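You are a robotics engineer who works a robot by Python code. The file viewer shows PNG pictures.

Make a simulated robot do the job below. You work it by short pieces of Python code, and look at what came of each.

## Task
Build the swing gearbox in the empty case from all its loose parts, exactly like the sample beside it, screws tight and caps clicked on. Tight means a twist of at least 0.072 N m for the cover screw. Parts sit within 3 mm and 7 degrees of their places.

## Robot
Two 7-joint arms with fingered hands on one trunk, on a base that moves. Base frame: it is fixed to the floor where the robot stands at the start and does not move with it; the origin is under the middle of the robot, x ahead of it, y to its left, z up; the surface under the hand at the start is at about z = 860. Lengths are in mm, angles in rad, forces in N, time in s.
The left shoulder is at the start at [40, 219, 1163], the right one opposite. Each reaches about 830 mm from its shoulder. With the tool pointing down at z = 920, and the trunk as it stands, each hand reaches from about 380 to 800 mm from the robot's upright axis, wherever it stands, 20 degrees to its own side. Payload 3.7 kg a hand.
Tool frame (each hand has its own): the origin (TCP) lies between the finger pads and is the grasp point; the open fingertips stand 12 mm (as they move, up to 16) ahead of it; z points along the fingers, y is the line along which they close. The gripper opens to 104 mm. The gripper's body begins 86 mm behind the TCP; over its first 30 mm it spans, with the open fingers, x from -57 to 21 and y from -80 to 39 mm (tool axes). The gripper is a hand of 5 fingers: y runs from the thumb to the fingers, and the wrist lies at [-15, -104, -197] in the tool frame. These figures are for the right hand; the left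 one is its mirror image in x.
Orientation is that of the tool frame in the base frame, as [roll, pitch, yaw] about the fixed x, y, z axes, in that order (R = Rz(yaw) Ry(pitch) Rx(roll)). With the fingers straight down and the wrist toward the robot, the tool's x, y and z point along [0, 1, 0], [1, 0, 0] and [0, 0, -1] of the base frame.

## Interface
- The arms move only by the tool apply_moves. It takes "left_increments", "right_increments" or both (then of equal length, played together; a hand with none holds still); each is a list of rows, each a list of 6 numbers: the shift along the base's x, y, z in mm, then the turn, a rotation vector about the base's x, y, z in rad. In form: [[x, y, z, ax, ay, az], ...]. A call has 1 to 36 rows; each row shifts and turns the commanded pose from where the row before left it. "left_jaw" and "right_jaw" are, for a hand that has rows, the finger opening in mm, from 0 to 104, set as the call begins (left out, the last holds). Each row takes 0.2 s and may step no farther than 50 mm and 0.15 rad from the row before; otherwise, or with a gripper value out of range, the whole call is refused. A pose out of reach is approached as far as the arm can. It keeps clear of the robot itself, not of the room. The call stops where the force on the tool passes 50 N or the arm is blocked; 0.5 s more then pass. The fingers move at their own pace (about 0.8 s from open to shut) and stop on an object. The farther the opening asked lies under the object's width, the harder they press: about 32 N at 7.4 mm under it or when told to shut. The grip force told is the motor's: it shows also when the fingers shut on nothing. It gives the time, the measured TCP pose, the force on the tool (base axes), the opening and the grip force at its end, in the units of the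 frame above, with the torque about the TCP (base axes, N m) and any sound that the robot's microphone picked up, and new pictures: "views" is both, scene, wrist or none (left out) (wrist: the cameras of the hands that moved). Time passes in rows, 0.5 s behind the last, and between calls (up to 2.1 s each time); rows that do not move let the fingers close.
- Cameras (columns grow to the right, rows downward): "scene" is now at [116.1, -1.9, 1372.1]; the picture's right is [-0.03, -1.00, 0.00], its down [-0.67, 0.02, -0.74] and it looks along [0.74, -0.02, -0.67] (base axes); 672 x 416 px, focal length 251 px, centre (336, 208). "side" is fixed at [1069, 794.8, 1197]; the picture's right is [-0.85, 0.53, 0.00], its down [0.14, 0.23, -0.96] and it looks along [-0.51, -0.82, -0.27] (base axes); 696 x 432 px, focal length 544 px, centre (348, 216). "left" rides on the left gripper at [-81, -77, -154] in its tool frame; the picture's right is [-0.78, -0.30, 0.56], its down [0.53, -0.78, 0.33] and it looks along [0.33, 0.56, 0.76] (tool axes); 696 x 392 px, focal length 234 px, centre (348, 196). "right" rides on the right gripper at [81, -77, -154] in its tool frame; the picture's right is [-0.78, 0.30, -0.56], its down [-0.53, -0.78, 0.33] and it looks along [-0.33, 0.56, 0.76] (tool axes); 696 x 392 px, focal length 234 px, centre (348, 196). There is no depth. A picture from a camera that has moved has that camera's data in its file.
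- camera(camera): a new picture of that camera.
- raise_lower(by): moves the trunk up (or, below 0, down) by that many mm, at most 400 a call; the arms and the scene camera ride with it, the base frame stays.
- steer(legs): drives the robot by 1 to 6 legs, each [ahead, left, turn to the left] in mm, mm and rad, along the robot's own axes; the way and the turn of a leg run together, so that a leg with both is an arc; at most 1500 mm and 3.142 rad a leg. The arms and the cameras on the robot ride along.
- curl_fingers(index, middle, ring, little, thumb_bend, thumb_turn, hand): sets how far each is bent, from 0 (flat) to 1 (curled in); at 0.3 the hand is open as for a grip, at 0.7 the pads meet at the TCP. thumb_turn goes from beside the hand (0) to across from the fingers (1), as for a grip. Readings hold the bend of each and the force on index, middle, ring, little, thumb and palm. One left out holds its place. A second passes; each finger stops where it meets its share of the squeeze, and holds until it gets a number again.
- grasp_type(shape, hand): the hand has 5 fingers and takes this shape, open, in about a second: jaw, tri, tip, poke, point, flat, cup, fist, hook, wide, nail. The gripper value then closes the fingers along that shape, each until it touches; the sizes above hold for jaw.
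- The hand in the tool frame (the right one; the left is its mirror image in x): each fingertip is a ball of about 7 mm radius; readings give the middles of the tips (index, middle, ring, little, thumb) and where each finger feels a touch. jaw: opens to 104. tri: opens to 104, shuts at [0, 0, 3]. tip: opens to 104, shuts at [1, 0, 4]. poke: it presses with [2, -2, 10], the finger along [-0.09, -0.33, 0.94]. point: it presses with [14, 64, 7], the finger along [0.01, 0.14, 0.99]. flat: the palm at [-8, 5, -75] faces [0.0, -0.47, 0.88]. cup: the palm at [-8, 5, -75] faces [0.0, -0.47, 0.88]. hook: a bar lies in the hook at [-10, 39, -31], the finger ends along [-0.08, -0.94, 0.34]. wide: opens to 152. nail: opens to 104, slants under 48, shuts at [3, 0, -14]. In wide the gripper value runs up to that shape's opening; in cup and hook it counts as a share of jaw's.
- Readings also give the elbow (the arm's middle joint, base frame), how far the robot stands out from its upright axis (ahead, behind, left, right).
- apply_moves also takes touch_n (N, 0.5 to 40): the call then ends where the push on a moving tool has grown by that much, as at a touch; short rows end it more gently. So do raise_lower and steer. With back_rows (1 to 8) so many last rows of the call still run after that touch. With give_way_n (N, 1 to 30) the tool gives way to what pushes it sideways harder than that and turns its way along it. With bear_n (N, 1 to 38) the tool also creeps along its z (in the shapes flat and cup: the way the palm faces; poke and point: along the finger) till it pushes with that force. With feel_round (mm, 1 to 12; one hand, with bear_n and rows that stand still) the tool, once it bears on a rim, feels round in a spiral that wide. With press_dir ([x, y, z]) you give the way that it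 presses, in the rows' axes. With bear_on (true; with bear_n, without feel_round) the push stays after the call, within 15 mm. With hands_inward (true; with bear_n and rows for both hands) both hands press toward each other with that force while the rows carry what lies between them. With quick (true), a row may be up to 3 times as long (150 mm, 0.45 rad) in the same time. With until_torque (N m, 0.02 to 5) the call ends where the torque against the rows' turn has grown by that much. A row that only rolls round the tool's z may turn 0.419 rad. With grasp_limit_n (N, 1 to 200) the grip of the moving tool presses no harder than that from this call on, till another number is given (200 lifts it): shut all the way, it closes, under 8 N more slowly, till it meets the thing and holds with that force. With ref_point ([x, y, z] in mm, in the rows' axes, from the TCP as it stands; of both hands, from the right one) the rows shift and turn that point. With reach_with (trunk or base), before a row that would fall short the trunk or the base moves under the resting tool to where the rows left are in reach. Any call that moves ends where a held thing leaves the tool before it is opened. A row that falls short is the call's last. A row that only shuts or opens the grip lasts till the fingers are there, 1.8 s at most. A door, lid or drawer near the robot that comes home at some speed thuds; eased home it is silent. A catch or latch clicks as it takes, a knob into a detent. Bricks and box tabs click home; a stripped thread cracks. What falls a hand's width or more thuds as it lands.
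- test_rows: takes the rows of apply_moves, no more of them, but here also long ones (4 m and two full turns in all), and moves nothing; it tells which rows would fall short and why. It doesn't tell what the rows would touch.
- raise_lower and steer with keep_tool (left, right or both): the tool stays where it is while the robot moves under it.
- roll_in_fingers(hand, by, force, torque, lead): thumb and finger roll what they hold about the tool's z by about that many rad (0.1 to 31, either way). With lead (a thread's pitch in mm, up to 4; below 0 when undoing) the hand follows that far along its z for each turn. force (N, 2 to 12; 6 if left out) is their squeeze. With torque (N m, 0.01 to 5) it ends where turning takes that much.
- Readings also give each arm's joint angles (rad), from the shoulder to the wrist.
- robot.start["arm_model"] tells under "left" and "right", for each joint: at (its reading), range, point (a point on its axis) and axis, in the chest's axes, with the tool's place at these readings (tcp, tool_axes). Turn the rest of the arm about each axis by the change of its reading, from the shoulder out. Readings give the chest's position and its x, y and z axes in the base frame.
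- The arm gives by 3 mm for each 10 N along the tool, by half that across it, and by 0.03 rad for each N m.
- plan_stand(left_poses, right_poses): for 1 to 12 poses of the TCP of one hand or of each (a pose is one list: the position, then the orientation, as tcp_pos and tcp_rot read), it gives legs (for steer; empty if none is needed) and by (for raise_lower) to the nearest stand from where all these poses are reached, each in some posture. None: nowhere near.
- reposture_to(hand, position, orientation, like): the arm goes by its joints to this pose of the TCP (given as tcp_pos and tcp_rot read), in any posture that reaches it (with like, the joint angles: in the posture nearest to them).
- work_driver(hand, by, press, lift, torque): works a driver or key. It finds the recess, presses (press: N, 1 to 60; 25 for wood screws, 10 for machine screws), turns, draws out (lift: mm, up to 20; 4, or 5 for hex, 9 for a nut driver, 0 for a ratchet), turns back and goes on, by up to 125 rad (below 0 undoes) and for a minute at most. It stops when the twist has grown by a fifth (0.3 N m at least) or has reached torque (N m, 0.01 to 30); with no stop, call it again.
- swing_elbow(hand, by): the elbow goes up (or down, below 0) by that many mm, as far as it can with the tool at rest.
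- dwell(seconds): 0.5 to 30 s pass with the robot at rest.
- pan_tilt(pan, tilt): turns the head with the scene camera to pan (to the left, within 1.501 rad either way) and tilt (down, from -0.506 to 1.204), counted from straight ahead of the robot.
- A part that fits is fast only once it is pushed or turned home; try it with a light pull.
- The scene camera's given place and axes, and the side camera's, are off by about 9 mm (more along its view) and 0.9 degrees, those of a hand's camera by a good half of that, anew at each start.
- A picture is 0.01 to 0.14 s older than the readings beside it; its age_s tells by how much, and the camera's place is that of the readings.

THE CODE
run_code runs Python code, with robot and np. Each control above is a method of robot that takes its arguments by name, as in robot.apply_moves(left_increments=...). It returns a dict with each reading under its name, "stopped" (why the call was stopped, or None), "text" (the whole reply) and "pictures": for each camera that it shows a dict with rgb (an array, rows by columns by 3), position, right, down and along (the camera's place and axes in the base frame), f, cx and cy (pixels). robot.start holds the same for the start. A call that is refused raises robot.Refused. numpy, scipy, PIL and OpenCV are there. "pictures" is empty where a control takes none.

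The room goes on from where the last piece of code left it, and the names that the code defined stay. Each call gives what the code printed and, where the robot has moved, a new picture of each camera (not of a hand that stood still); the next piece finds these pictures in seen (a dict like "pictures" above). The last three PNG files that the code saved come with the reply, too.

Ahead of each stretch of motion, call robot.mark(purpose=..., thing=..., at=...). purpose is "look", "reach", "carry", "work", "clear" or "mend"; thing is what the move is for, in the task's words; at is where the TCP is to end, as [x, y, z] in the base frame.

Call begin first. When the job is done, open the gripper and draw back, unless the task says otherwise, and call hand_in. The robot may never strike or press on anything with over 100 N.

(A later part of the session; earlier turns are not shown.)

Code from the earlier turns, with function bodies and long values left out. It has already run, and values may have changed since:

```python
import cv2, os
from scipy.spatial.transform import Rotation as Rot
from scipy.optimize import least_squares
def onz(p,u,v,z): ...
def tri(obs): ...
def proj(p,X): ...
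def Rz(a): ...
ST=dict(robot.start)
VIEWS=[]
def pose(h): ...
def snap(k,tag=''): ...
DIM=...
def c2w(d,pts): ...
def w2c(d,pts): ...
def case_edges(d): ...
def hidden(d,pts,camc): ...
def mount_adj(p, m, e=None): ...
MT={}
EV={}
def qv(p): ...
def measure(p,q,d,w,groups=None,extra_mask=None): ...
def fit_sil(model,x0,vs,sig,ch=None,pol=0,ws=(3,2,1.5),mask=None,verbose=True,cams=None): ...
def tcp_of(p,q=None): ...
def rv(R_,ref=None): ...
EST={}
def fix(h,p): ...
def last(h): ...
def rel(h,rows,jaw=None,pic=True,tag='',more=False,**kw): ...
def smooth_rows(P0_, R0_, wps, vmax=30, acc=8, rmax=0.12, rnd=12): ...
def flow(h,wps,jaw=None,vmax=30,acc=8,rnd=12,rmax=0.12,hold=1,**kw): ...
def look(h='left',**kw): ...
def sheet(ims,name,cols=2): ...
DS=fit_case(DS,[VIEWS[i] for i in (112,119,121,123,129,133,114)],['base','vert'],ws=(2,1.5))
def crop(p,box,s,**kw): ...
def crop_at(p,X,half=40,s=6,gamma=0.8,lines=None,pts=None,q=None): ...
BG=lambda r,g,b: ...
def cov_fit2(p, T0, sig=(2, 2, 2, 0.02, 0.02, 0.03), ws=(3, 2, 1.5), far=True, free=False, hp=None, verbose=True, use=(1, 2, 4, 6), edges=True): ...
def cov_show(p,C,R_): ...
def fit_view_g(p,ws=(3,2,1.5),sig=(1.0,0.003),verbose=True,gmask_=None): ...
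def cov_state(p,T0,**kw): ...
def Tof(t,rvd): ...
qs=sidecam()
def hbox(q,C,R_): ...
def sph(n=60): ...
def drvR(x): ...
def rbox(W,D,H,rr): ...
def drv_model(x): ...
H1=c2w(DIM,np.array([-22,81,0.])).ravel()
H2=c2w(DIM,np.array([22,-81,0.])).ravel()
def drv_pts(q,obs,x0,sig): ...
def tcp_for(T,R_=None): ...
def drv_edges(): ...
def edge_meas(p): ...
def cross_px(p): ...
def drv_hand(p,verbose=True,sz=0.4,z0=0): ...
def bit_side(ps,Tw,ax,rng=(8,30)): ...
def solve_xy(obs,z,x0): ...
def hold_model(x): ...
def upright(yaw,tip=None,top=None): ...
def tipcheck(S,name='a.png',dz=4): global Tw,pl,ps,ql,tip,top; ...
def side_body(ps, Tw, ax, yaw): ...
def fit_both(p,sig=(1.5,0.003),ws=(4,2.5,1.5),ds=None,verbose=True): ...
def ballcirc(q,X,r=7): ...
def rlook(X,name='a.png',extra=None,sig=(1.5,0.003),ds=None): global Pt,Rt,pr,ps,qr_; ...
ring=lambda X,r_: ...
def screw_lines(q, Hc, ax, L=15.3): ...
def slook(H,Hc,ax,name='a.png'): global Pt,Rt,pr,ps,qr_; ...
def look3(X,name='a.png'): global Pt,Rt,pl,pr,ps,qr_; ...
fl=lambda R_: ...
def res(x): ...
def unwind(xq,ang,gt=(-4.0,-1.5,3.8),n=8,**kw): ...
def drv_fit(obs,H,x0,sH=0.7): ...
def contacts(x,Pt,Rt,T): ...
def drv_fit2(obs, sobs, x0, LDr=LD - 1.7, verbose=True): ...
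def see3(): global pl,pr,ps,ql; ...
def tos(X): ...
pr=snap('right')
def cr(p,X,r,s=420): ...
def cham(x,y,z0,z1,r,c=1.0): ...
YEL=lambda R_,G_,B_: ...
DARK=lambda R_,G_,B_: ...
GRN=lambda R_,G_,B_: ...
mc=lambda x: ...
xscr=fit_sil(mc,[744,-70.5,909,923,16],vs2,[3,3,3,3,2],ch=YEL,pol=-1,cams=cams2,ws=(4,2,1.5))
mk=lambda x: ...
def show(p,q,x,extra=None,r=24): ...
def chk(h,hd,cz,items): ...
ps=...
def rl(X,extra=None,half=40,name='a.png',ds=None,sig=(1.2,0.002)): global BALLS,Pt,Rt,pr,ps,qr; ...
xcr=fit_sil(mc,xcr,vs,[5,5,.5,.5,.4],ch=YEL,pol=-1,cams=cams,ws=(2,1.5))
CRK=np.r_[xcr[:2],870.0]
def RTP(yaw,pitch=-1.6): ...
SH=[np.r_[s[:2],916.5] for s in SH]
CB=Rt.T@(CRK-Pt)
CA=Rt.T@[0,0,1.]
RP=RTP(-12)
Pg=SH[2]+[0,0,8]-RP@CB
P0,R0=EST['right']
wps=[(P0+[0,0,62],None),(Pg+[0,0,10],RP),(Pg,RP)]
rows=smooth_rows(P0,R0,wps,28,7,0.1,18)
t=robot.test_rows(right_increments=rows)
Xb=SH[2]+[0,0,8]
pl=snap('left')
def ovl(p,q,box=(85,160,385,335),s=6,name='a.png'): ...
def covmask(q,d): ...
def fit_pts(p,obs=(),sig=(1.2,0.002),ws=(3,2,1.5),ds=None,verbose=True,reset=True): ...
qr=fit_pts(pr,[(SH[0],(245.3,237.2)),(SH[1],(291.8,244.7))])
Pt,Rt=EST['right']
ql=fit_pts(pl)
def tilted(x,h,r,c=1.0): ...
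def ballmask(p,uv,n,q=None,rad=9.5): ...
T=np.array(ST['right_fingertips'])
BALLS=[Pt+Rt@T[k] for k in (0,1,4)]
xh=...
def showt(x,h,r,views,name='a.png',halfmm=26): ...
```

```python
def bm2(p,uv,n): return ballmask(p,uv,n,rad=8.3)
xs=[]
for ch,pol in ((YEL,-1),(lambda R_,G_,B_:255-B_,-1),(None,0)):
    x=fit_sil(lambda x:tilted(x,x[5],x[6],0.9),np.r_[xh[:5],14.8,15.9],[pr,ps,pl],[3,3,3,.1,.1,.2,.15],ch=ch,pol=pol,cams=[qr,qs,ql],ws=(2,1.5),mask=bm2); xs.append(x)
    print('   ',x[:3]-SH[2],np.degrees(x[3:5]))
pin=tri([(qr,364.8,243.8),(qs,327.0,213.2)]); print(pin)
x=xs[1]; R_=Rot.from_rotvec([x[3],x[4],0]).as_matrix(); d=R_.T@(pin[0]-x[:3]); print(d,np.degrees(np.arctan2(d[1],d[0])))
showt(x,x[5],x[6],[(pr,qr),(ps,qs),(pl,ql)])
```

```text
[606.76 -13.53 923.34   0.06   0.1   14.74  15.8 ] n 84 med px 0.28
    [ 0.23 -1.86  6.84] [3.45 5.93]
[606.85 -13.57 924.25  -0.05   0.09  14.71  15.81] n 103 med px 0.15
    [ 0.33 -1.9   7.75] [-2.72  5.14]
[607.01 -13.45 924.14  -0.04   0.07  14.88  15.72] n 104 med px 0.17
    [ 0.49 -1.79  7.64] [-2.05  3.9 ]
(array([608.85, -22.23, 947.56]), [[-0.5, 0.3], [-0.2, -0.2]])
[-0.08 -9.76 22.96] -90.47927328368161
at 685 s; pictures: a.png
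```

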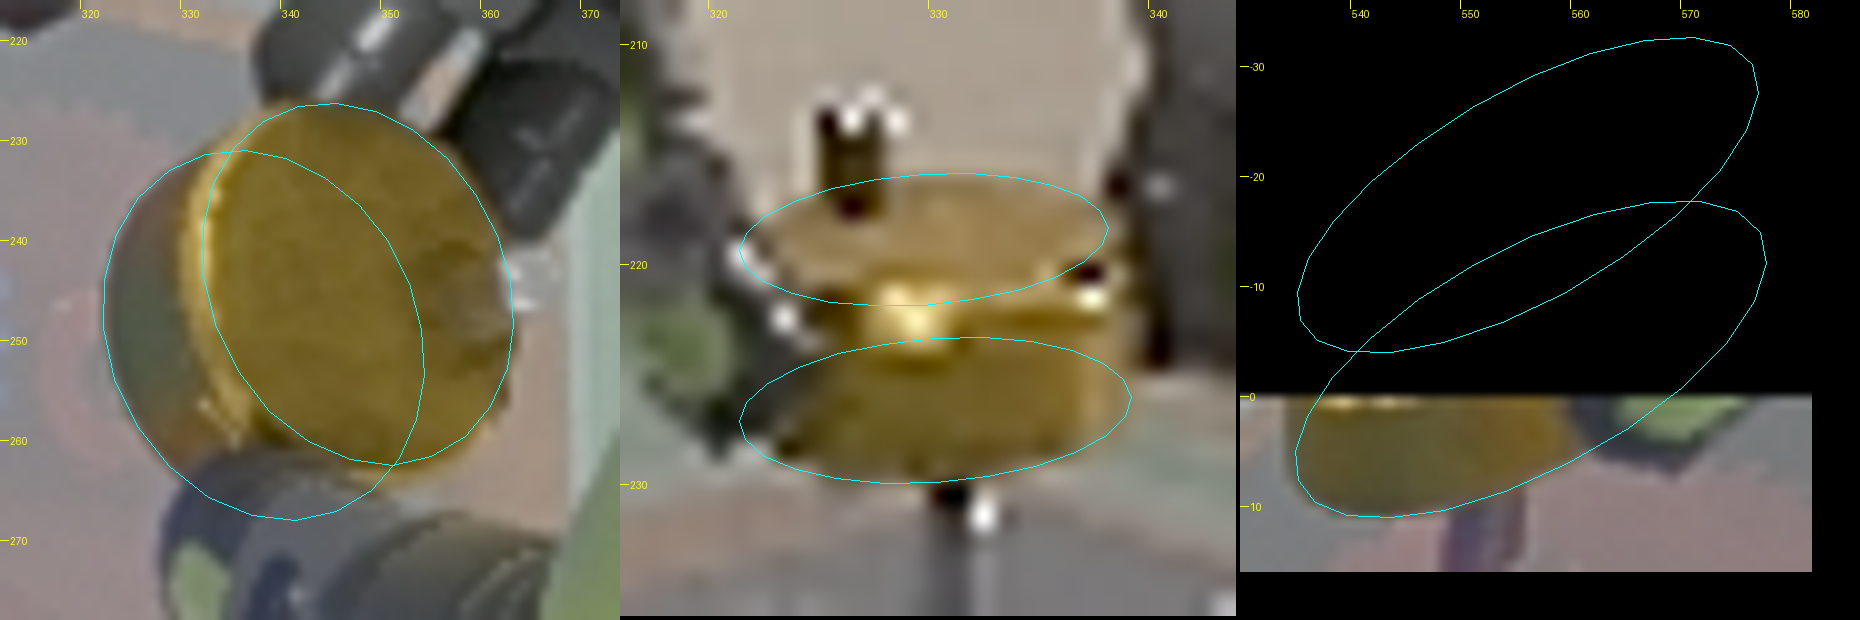

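```python
for i,uv in ((427,(360.3,247.7)),(321,(279.7,332.5)),(356,(326.3,372.3))):
    q=qv(VIEWS[i]); 
    for z in (891.5,892.5,893.5):
        d=onz(q,*uv,z)[:2]-xcr[:2]; print(i,z,np.hypot(*d).round(2),np.degrees(np.arctan2(d[1],d[0])).round(1),end=' | ')
    print()
for i,uv in ((112,(454.5,66.0)),(266,(395.5,41.0)),(321,(339.8,43.3)),(185,(501.3,9.3))):
    q=qv(VIEWS[i]); 
    for z in (930.3,931,931.7):
        d=onz(q,*uv,z)[:2]-xscr[:2]; print(i,z,np.hypot(*d).round(2),np.degrees(np.arctan2(d[1],d[0])).round(1),end=' | ')
    print()
```

```text
427 891.5 9.95 -56.1 | 427 892.5 9.2 -57.6 | 427 893.5 8.46 -59.4 | 
321 891.5 10.02 -58.3 | 321 892.5 9.65 -57.7 | 321 893.5 9.29 -57.1 | 
356 891.5 9.81 -59.6 | 356 892.5 9.22 -58.2 | 356 893.5 8.64 -56.6 | 
112 930.3 9.43 86.7 | 112 931 9.7 91.3 | 112 931.7 10.03 95.6 | 
266 930.3 11.08 83.6 | 266 931 10.99 89.3 | 266 931.7 11.02 95.0 | 
321 930.3 10.3 90.3 | 321 931 10.01 97.4 | 321 931.7 9.88 104.8 | 
185 930.3 10.0 88.1 | 185 931 10.49 91.6 | 185 931.7 11.01 94.8 |
at 685 s; pictures: none, as the robot has not moved
```

```python
xh=(xs[1]+xs[2])/2
def inhand(x):
    global CB,CA
    Pt,Rt=EST['right']; CB=Rt.T@(x[:3]-Pt); CA=Rt.T@Rot.from_rotvec([x[3],x[4],0]).as_matrix()[:,2]; print('in hand',CB,CA.round(3))
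def level(R_,dyaw=0):
    a_=R_@CA; c=np.cross(a_,[0,0,1.]); return Rz(np.radians(dyaw))@Rot.from_rotvec(c).as_matrix()@R_
inhand(xh); RP=level(Rt,2); Pg=SH[2]+[0,0,3.0]-RP@CB; print(rv(RP),Pg-Pt)
r=flow('right',[(Pg,RP)],vmax=4,acc=2,rmax=0.035,hold=1,more=True)
def see_cap(h,r_,obs=None,halfmm=26,chs=((lambda R_,G_,B_:255-B_,-1),(None,0)),S=None,model=None,rad=8.3):
    global pr,ps,pl,qr,ql,Pt,Rt,BALLS,xh
    pr=last('right'); ps=snap('side'); pl=snap('left'); qr=fit_pts(pr)
    ob=[]
    for s_ in (obs or []):
        u0=proj(qr,s_)[0]+[1,-0.5]; im=np.asarray(pr['rgb'],float).min(2); x0,y0=int(u0[0])-5,int(u0[1])-5; w=im[y0:y0+11,x0:x0+11]; yy,xx=np.mgrid[y0:y0+11,x0:x0+11]+.5
        print('  shaft top px',proj(qr,s_)[0])
    fix('right',pr); Pt,Rt=EST['right']; ql=fit_pts(pl,verbose=False); T=np.array(ST['right_fingertips']); BALLS=[Pt+Rt@T[k] for k in (0,1,4)]
    a_=Rt@CA; x0=np.r_[Pt+Rt@CB,-a_[1],a_[0]]; print('predicted',x0[:3]-S,np.degrees(x0[3:])); out=[]
    for ch,pol in chs:
        x=fit_sil(model or (lambda x:tilted(x,h,r_,0.9)),x0,[pr,ps,pl],[2,2,2,.05,.05],ch=ch,pol=pol,cams=[qr,qs,ql],ws=(2,1.5),mask=lambda p,uv,n:ballmask(p,uv,n,rad=rad),verbose=False); out.append(x); print('   fit',x[:3]-S,np.degrees(x[3:5]))
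    xh=np.mean(out,0); showt(xh,h,r_,[(pr,qr),(ps,qs),(pl,ql)],halfmm=halfmm)
see_cap(14.8,15.8,obs=SH[:2],S=SH[2])
ovl(pr,qr,name='b.png')
```

```text
in hand [-0.03 -0.87 13.96] [ 0.05  0.1  -0.99]
[ 2.49 -5.98 -9.89] [-1.49  1.24 -4.71]
rows 5
right t 686.1 stop None tcp [605.8  -9.2 930.6] rot [ 2.83 -5.92 -9.94] F [-0.1, -0.3, -0.5] M [-0.02, 0.05, -0.01] gap 21.3 grip 20.2 ff [10.7, 7.8, 0.1, 0.0, 17.8, 0.0] tips [8.7, 18.9, 3.3] [0.6, -20.4, 3.4]
  tips [[8.7, 18.9, 3.3], [-9.7, 14.5, 4.1], [-24.5, -4.4, -66.0], [-37.2, -5.8, -69.7], [0.6, -20.4, 3.4]] q [1.278, 0.009, -1.51, 1.4, 0.548, -1.363, 1.421]
  extra {'right_touch': [[6.7, 14.3, 3.7], [-5.3, 12.3, 2.9], None, None, [1.4, -16.6, 2.2]]}
   est [606.12 -11.04 932.27] [ 2.68 -5.95 -9.95] cmd [605.88 -12.26 933.46]
view 434 n [42, 24] med 0.25 pts [] e [-0.48  0.01  2.09] [-0.63 -0.8   1.32]
  shaft top px [250.24 236.18]
  shaft top px [296.68 244.19]
fix right [606.53 -11.23 934.56] [ 2.75 -5.98 -9.98]
predicted [0.65 1.1  4.1 ] [ 0.26 -0.01]
   fit [ 2.   -0.23  2.35] [-4.18 -4.33]
   fit [ 2.02 -0.03  2.62] [-3.83 -5.38]
at 686 s; pictures: scene, right, side, a.png, b.png
```

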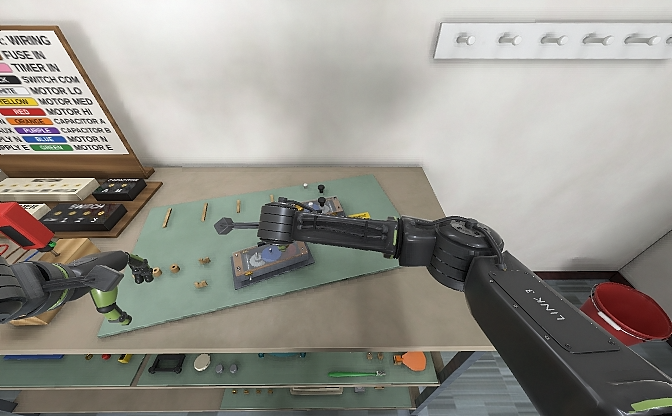

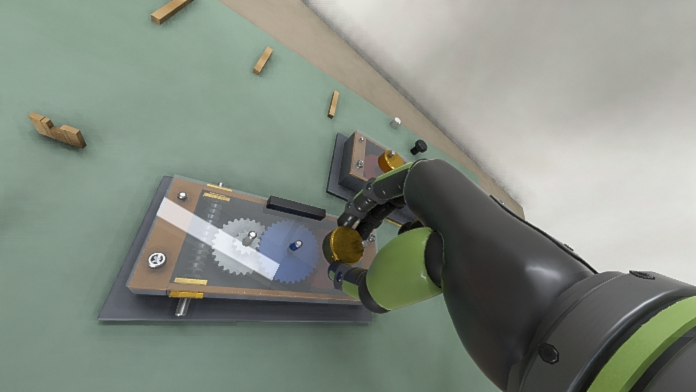

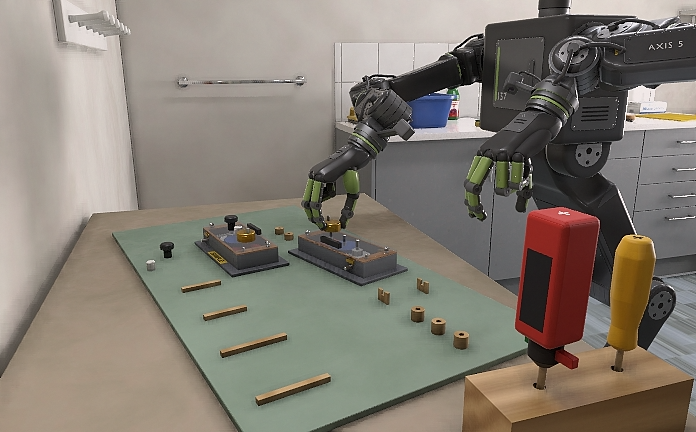

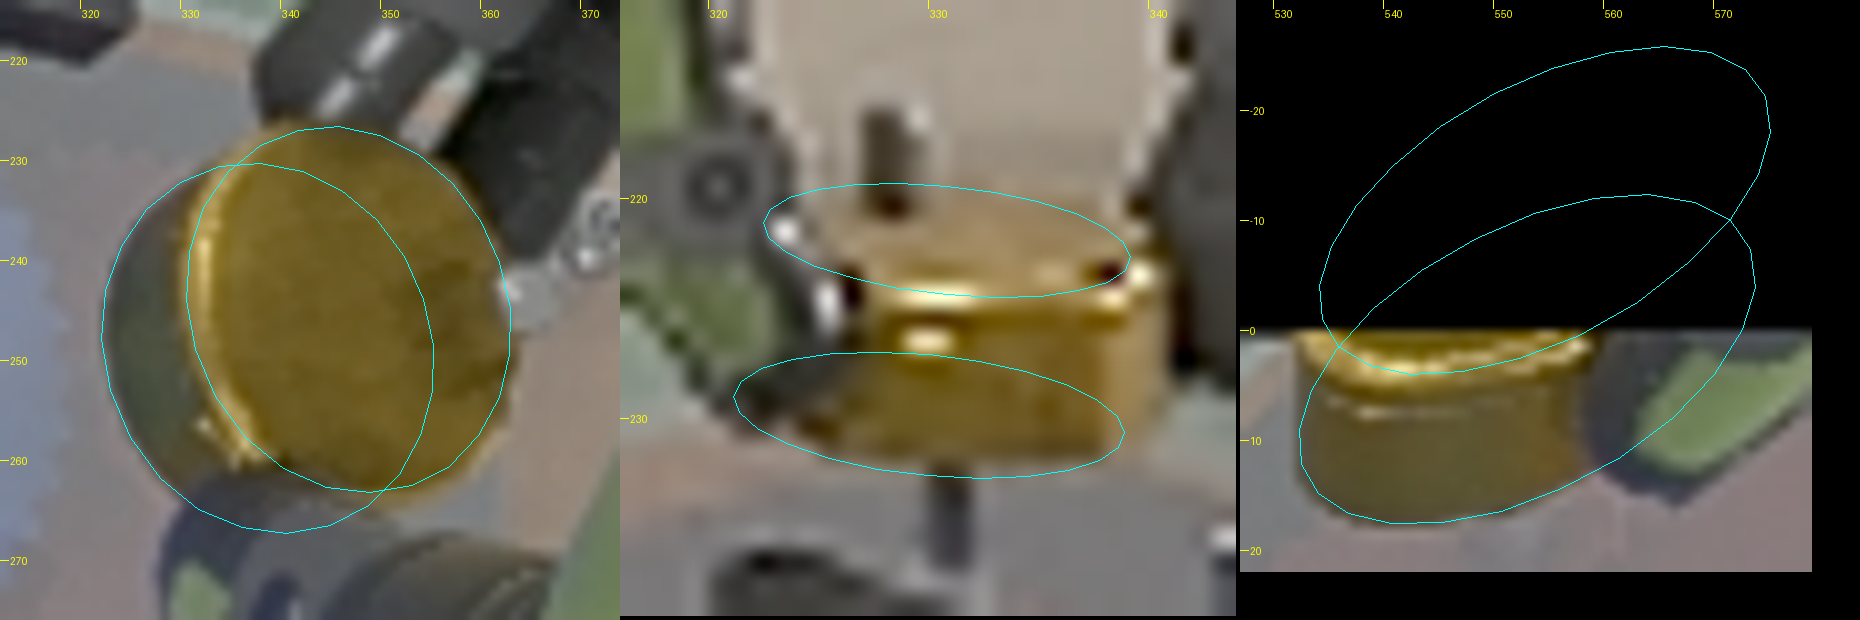

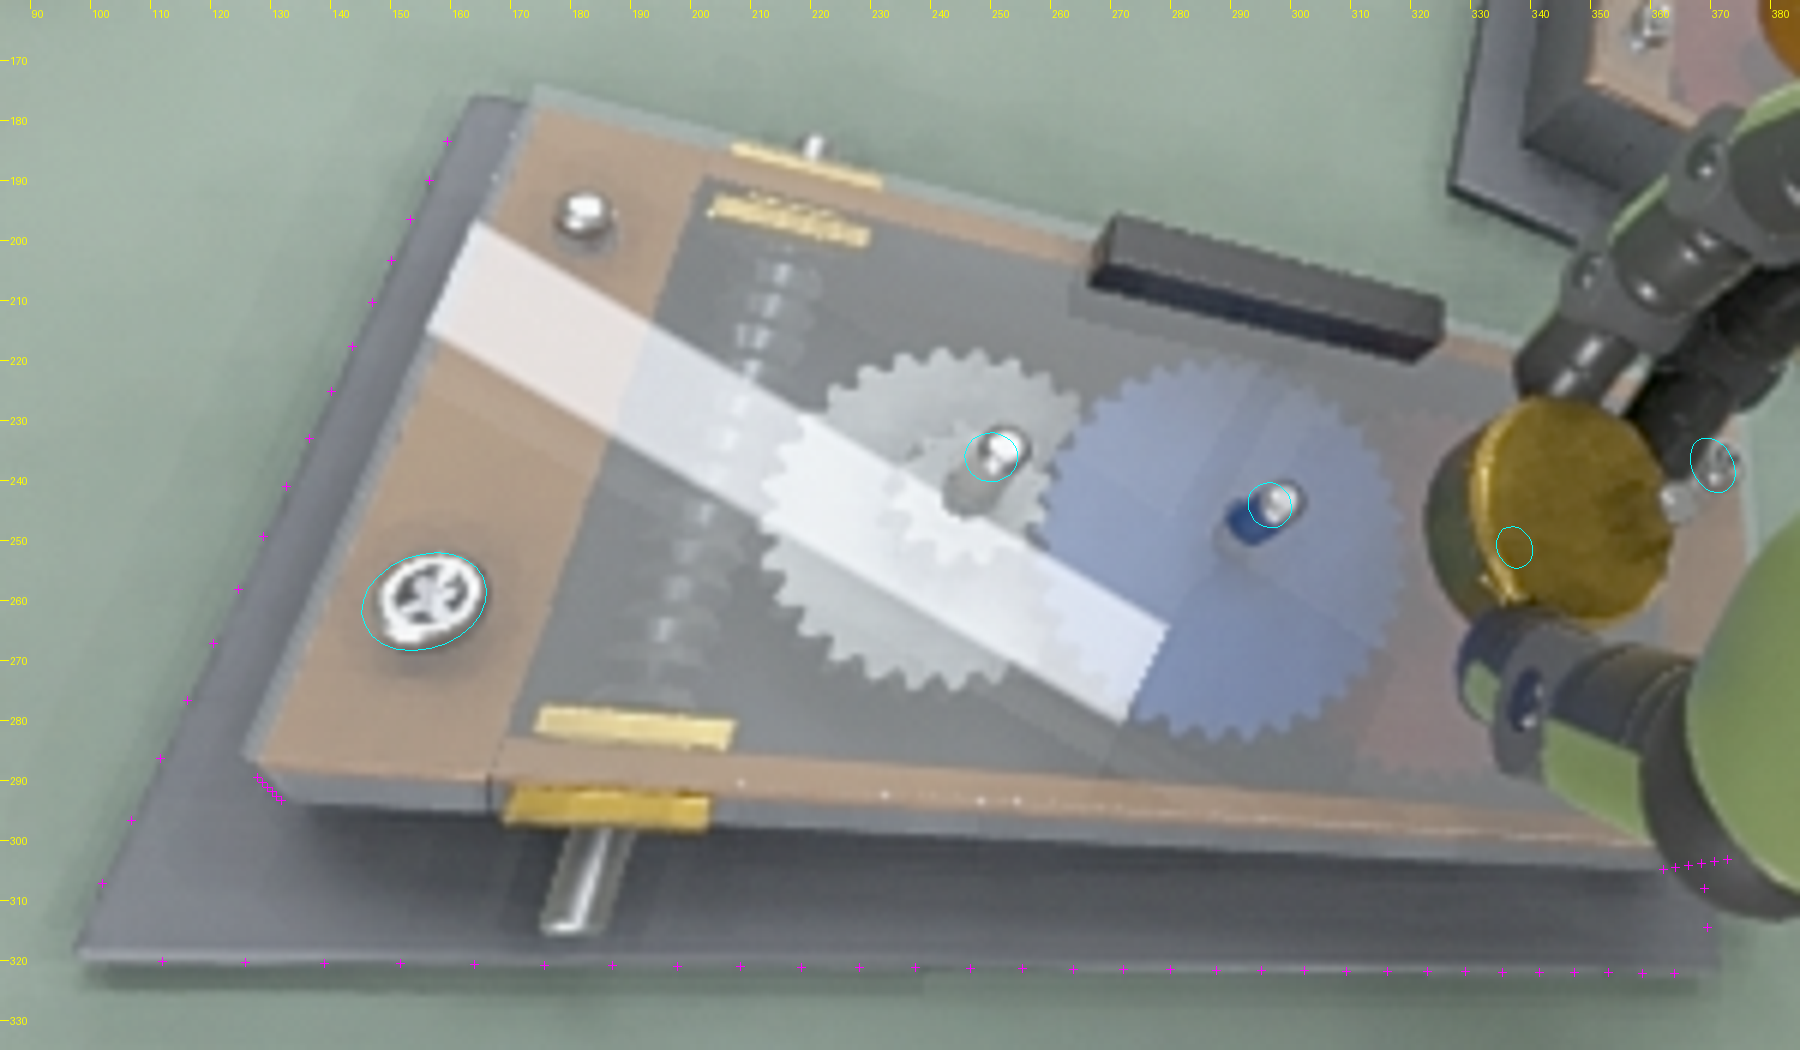

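```python
pr=snap('right'); ps=snap('side'); pl=snap('left'); qr=fit_pts(pr); ql=fit_pts(pl)
print(tcp_of(pr)[0],tcp_of(VIEWS[434])[0])
zs=lambda s_: np.array([np.r_[s_[:2],z] for z in (906.7,916.5,919)])
ims=[]
for p,q,hh in ((pr,qr,14),(ps,qs,10),(pl,ql,14)):
    for s_ in SH[:2]: ims.append(crop_at(p,s_-[0,0,4],hh,440//(2*hh),q=q,gamma=0.8,pts=proj(q,zs(s_))))
ims.append(crop_at(ps,SH[2]+[0,0,5],16,14,q=qs,pts=proj(qs,zs(SH[2])))); ims.append(crop_at(VIEWS[426],SH[2]+[0,0,5],16,14,q=qs,pts=proj(qs,zs(SH[2]))))
sheet(ims,'a.png',4)
```

```text
view 437 n [42, 24] med 0.26 pts [] e [-0.49  0.02  2.06] [-0.61 -0.78  1.18]
view 439 n [58, 21] med 0.22 pts [] e [ 1.02 -0.88 -0.12] [ 0.22 -0.22 -0.4 ]
[606.5  -11.22 934.53] [606.53 -11.23 934.56]
at 686 s; pictures: a.png
```

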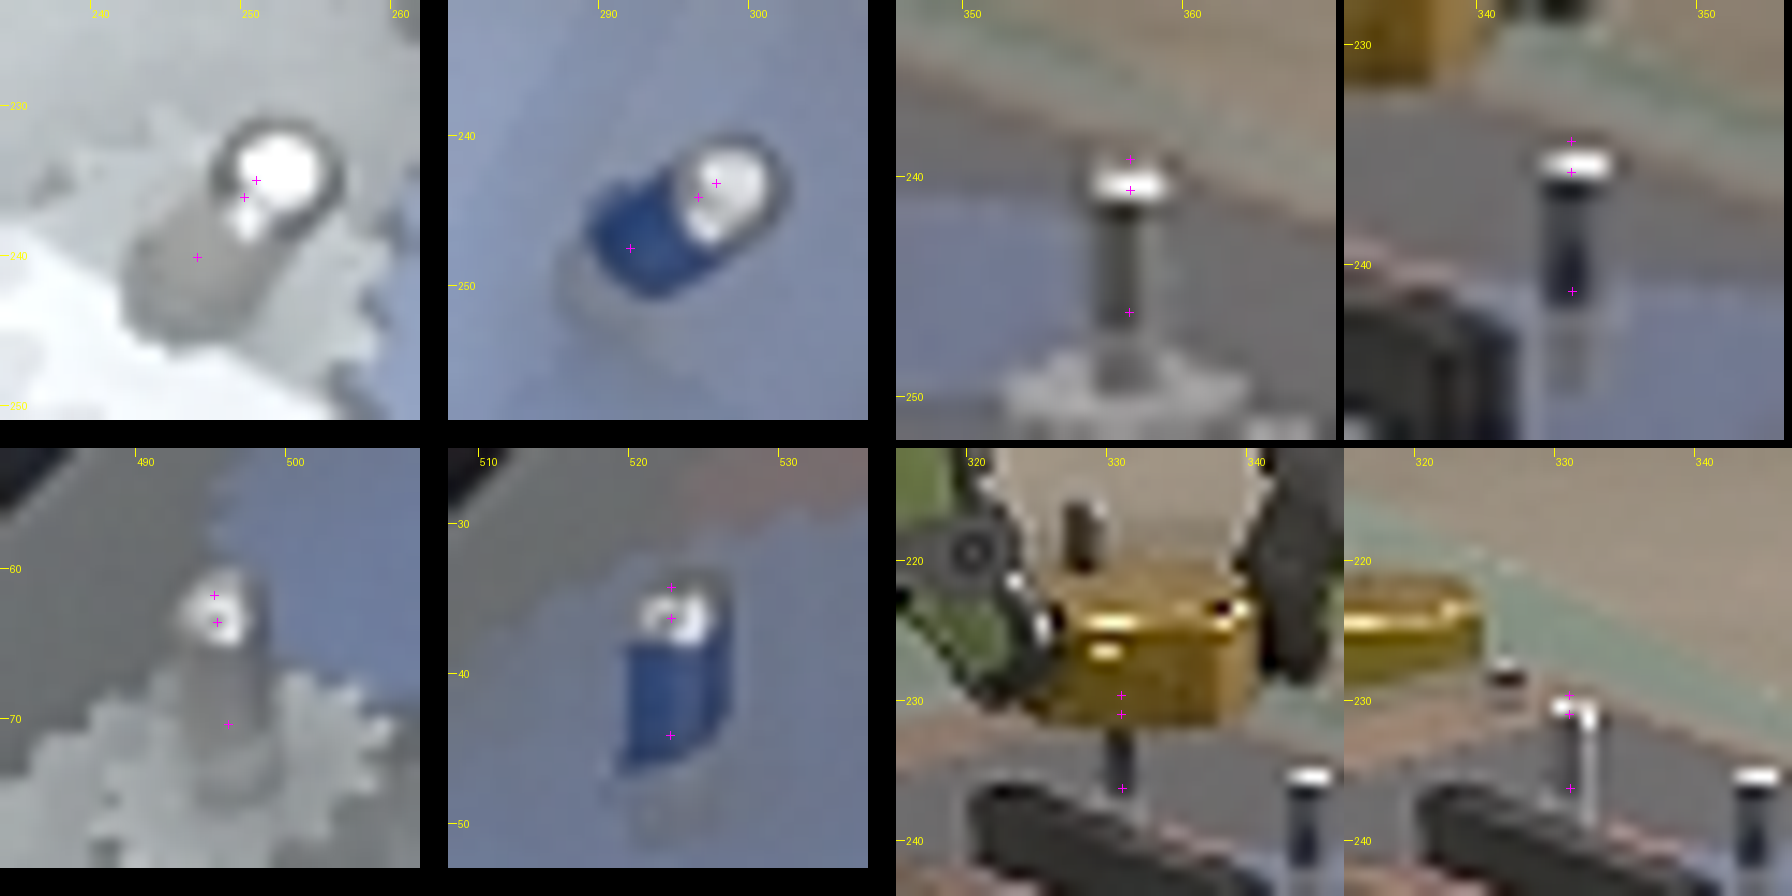

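```python
for s_ in SH: s_[2]=917.2
qr=fit_pts(pr,[(SH[0],(252.6,234.5)),(SH[1],(298.8,243.2))],sig=(2,0.004)); fix('right',pr); Pt,Rt=EST['right']
ql=fit_pts(pl,[(SH[0],(495.4,62.9)),(SH[1],(523.3,35.9))],sig=(2,0.004))
T=np.array(ST['right_fingertips']); BALLS=[Pt+Rt@T[k] for k in (0,1,4)]
def bm3(p,uv,n):
    m=ballmask(p,uv,n,rad=8.3)
    if p['cam']=='side': m|=(n[:,1]<-0.3)|(n[:,0]<-0.6)
    return m
out=[]
for ch,pol in ((YEL,-1),(lambda R_,G_,B_:255-B_,-1),(None,0)):
    x=fit_sil(lambda x:tilted(x,14.8,15.8,0.9),np.r_[SH[2]+[-0.5,2,2.5],0,0],[pr,ps,pl],[2,2,2,.03,.03],ch=ch,pol=pol,cams=[qr,qs,ql],ws=(2,1.5),mask=bm3); out.append(x)
    print('   ',x[:3]-SH[2],np.degrees(x[3:5]))
xh=np.mean(out,0); showt(xh,14.8,15.8,[(pr,qr),(ps,qs),(pl,ql)]); print('pred',Pt+Rt@CB-SH[2])
```

```text
view 437 n [42, 24] med 0.46 pts [-0.28  0.31  0.03 -0.2 ] e [-1.85  1.75 -0.38] [-6.05 -6.84 -0.64]
fix right [605.9  -10.45 933.02] [  2.47  -6.35 -10.07]
view 439 n [58, 21] med 0.18 pts [ 0.16  0.18 -0.27 -0.19] e [ 1.21 -0.78 -0.29] [ 0.   -0.23 -0.66]
[606.55 -10.   918.36   0.09   0.02] n 75 med px 0.2
    [0.03 1.67 1.16] [5.08 0.98]
[606.3   -9.63 919.73  -0.01   0.01] n 95 med px 0.15
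    [-0.22  2.04  2.53] [-0.54  0.48]
[606.45  -9.64 919.59  -0.     0.  ] n 95 med px 0.18
    [-0.07  2.02  2.39] [-0.08  0.13]
pred [0.1  1.8  1.87]
at 686 s; pictures: a.png
```

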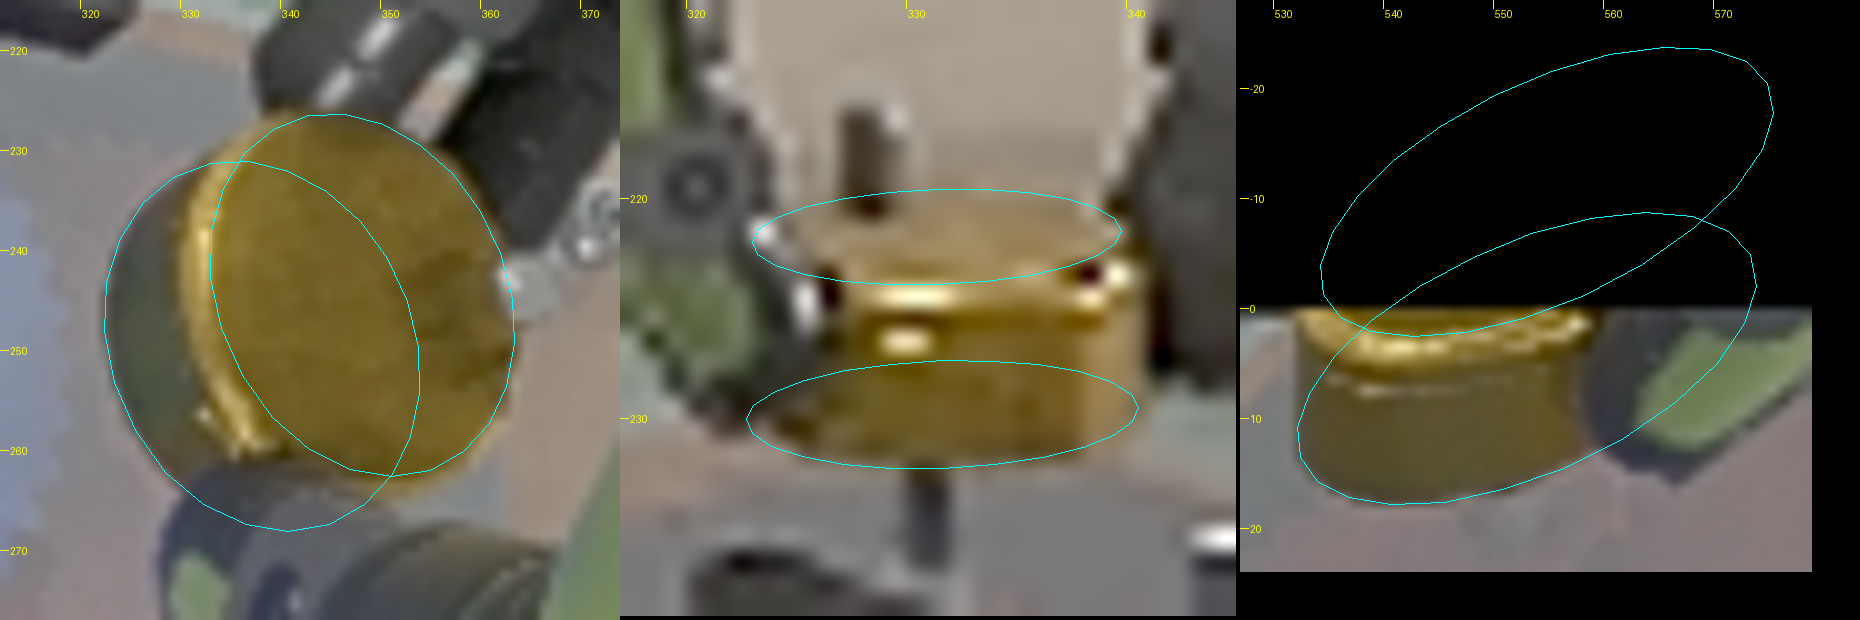

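```python
xh=(out[1]+out[2])/2; inhand(xh)
def shaftpx(p,q,s_,d=(0,0),R=4.5):
    u0=proj(q,s_)[0]+d; im=np.asarray(p['rgb'],float).min(2)
    for it in range(2):
        x0,y0=int(u0[0])-7,int(u0[1])-7; w=im[y0:y0+15,x0:x0+15]; yy,xx=np.mgrid[y0:y0+15,x0:x0+15]+.5
        m=(xx-u0[0])**2+(yy-u0[1])**2<R**2; ww=np.clip(w-(w[m].max()-45),0,None)*m; u0=np.array([(ww*xx).sum(),(ww*yy).sum()])/ww.sum()
    return u0
print([shaftpx(pr,qr,s_) for s_ in SH[:2]])
def see_cap(h,r_,S,obs=(),halfmm=26,chs=((lambda R_,G_,B_:255-B_,-1),(None,0)),model=None,mask=bm3,d=(1.8,-1.0),x0=None,useleft=True):
    global pr,ps,pl,qr,ql,Pt,Rt,BALLS,xh
    pr=snap('right'); ps=snap('side'); pl=snap('left'); qr=fit_pts(pr,verbose=False)
    if len(obs): qr=fit_pts(pr,[(s_,shaftpx(pr,qr,s_,d)) for s_ in obs],sig=(2,0.004))
    fix('right',pr); Pt,Rt=EST['right']; T=np.array(ST['right_fingertips']); BALLS=[Pt+Rt@T[k] for k in (0,1,4)]
    a_=Rt@CA; x0=np.r_[Pt+Rt@CB,-a_[1],a_[0]] if x0 is None else x0; print('predicted',x0[:3]-S,np.degrees(x0[3:])); out=[]
    vs=[(pr,qr),(ps,qs)]+([(pl,ql)] if useleft else [])
    for ch,pol in chs:
        x=fit_sil(model or (lambda x:tilted(x,h,r_,0.9)),x0,[v[0] for v in vs],[2,2,2,.03,.03],ch=ch,pol=pol,cams=[v[1] for v in vs],ws=(2,1.5),mask=mask,verbose=False); out.append(x); print('   fit',x[:3]-S,np.degrees(x[3:5]))
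    xh=np.mean(out,0); showt(xh,h,r_,vs,halfmm=halfmm)
r=rel('right',[[0.05,-1.0,-0.4],[0.05,-0.7,-0.3],[0,0,0]],pic=False)
see_cap(14.8,15.8,SH[2],obs=SH[:2])
```

```text
in hand [ 0.19 -1.1  13.35] [ 0.06  0.11 -0.99]
[array([252.52, 234.6 ]), array([298.93, 243.32])]
right t 687.0 stop None tcp [606.7 -12.2 930.4] rot [  2.83  -5.92 -10.  ] F [0.4, -0.4, -0.3] M [-0.01, 0.01, 0.0] gap 21.3 grip 20.3 ff [10.7, 7.9, 0.0, 0.0, 17.9, 0.0] tips [8.7, 18.9, 3.3] [0.6, -20.4, 3.4]
  extra {'right_touch': [[6.8, 13.5, 4.1], [-6.4, 11.6, 2.9], None, None, [1.3, -17.7, 2.1]]}
   est [606.35 -12.18 931.36] [  2.65  -6.14 -10.03] cmd [606.   -12.15 932.32]
view 440 n [42, 24] med 0.34 pts [-0.29  0.16  0.05 -0.22] e [-0.86  1.54  0.94] [-7.27 -4.84 -1.75]
fix right [605.47 -12.66 932.66] [  2.43  -6.32 -10.14]
predicted [-0.58 -0.18  2.1 ] [-0.34  0.35]
   fit [-0.58 -0.43  1.92] [-1.91  0.83]
   fit [-0.37 -0.43  1.73] [-1.04 -0.26]
at 687 s; pictures: scene, side, a.png
```

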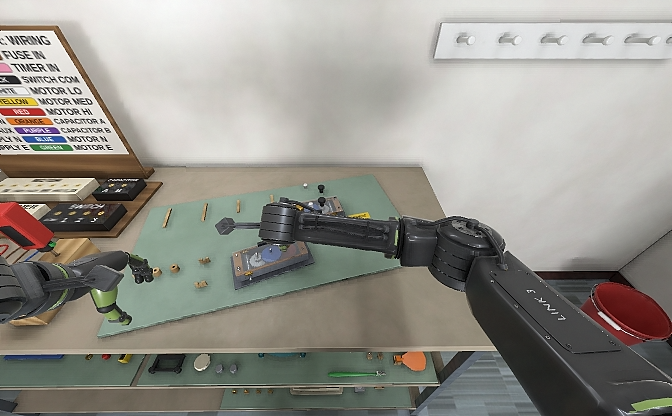

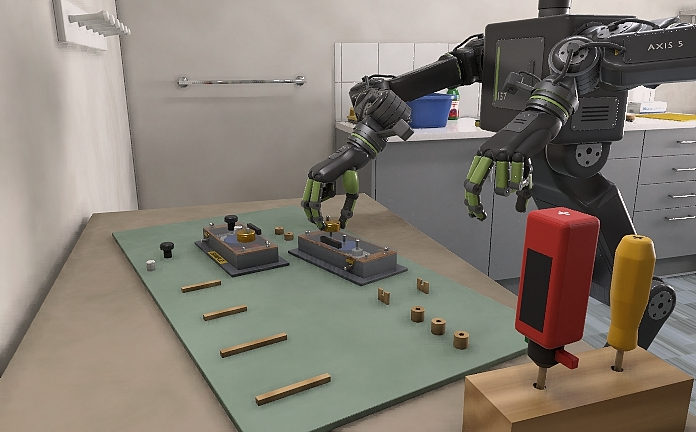

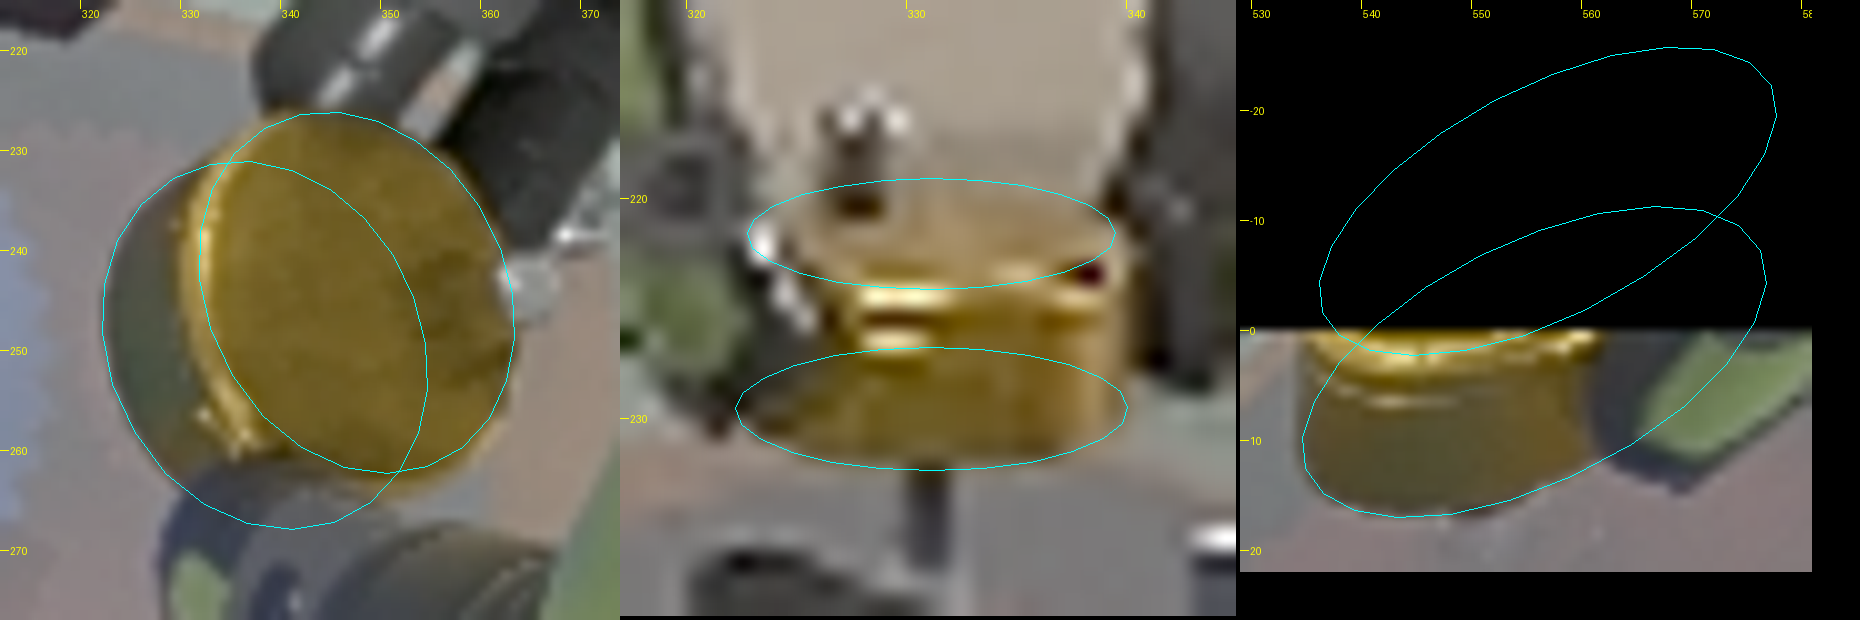

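```python
Z0=pose('right')[0][2]
r=rel('right',[[0.35,0.3,-0.8]]+[[0,0,-1.2]]*9,touch_n=4,more=True)
print('went',Z0-pose('right')[0][2])
see_cap(14.8,15.8,SH[2],obs=SH[:2])
```

```text
right t 689.7 stop None tcp [607.1 -12.4 920.4] rot [ 2.83 -5.92 -9.94] F [0.3, -0.2, -0.8] M [0.01, -0.06, 0.0] gap 19.7 grip 20.0 ff [11.7, 9.0, 0.1, 0.0, 18.9, 0.1] tips [10.8, 14.8, 1.9] [0.0, -19.0, 1.9]
  tips [[10.8, 14.8, 1.9], [-7.4, 14.9, 4.6], [-24.5, -4.4, -66.0], [-37.2, -5.8, -69.7], [0.0, -19.0, 1.9]] q [1.258, 0.012, -1.518, 1.389, 0.531, -1.344, 1.422]
  extra {'right_touch': [[8.2, 13.6, 2.8], [-4.9, 11.9, 7.9], None, None, [0.3, -14.9, 1.4]]}
   est [606.54 -12.31 920.36] [  2.63  -6.11 -10.02] cmd [605.82 -12.36 921.06]
went 10.0
view 444 n [41, 24] med 0.29 pts [-0.32  0.24  0.14 -0.27] e [-1.38  0.96  1.97] [-7.46 -5.56 -2.56]
fix right [606.25 -12.52 922.46] [  2.29  -6.37 -10.07]
predicted [ 0.2  -0.08 -8.1 ] [-0.49  0.3 ]
   fit [ 0.8  -0.21 -7.49] [ 3.43 -0.92]
   fit [ 0.98 -0.31 -7.55] [ 3.05 -1.36]
at 690 s; pictures: scene, right, side, a.png
```

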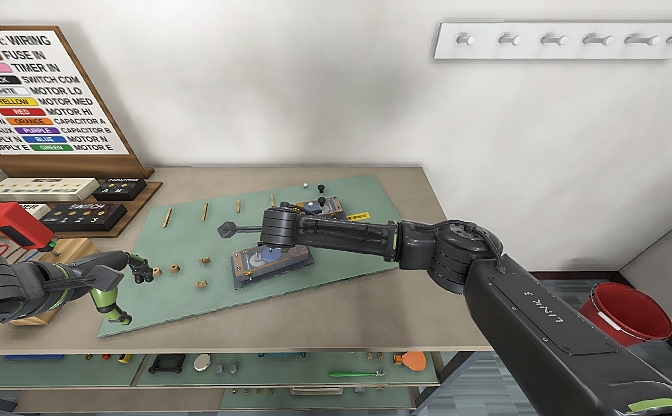

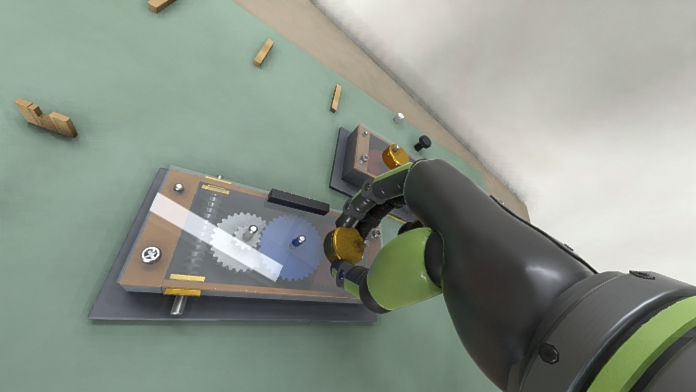

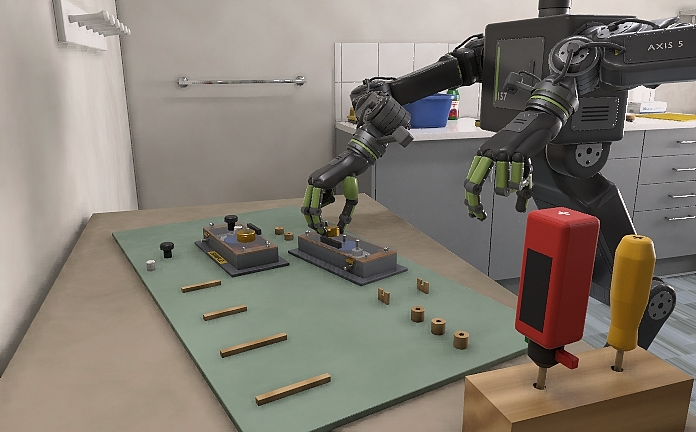

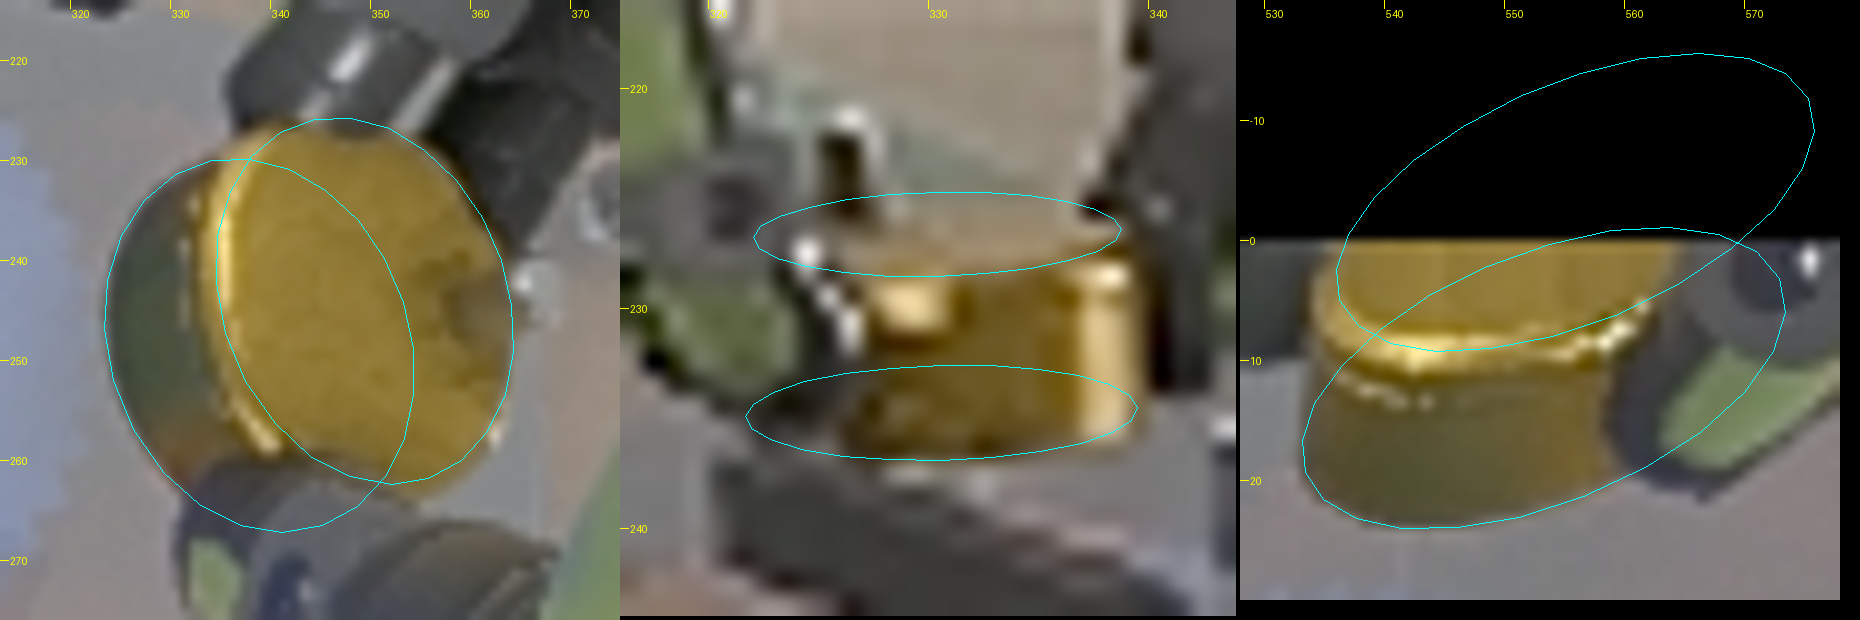

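```python
pin=tri([(qr,366.3,243.5),(qs,326.3,221.5)]); print(pin)
R_=Rot.from_rotvec([xh[3],xh[4],0]).as_matrix(); d=R_.T@(pin[0]-xh[:3]); print(d,np.degrees(np.arctan2(d[1],d[0])))
d=pin[0]-SH[2]; print(d,np.degrees(np.arctan2(d[1],d[0])))
print([ (b-np.r_[SH[2][:2],xh[2]]).round(1) for b in BALLS])
```

```text
(array([608.81, -24.04, 931.26]), [[0.3, -0.2], [0.1, 0.1]])
[  1.84 -10.87  22.2 ] -80.39174709981867
[  2.29 -12.37  14.06] -79.49770193104354
[array([16.3,  7.2, 13. ]), array([ 13.6, -10.6,   9.4]), array([-18.6,   2.6,   8.9])]
at 690 s; pictures: none, as the robot has not moved
```

```python
robot.mark(purpose='work',thing='crank disc',at=[607,-12,918])
Z0=pose('right')[0][2]
r=rel('right',[[0,0,-1.0]]*9,touch_n=16,more=True)
print('went',Z0-pose('right')[0][2])
see_cap(14.8,15.8,SH[2],obs=SH[:2],x0=np.r_[SH[2]+[0,0,-9],0,0])
```

```text
right t 691.9 stop None tcp [606.3 -10.2 918.4] rot [ 3.   -5.99 -9.89] F [-5.4, 0.9, 17.4] M [0.14, 0.14, 0.01] gap 16.9 grip 19.6 ff [0.0, 0.1, 0.0, 0.0, 0.0, 0.1] tips [10.6, 15.7, 4.2] [0.7, -14.0, 1.1]
  tips [[10.6, 15.7, 4.2], [-10.9, 13.9, 3.4], [-24.5, -4.4, -66.0], [-37.2, -5.8, -69.7], [0.7, -14.0, 1.1]] q [1.267, 0.009, -1.534, 1.381, 0.543, -1.33, 1.433]
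   est [606.25 -12.52 913.46] [  2.29  -6.37 -10.07] cmd [606.25 -12.52 913.46]
went 2.0
view 448 n [41, 22] med 0.21 pts [-0.49  0.55  0.26 -0.64] e [-1.08  1.78  0.46] [-10.93  -5.82   1.7 ]
fix right [605.54 -11.39 921.59] [ 2.38 -6.46 -9.8 ]
predicted [ 0.  0. -9.] [0. 0.]
   fit [-0.55  1.15 -5.62] [0.04 0.37]
   fit [ 0.29  0.05 -8.15] [-0.58 -1.4 ]
at 693 s; pictures: scene, right, side, a.png
```

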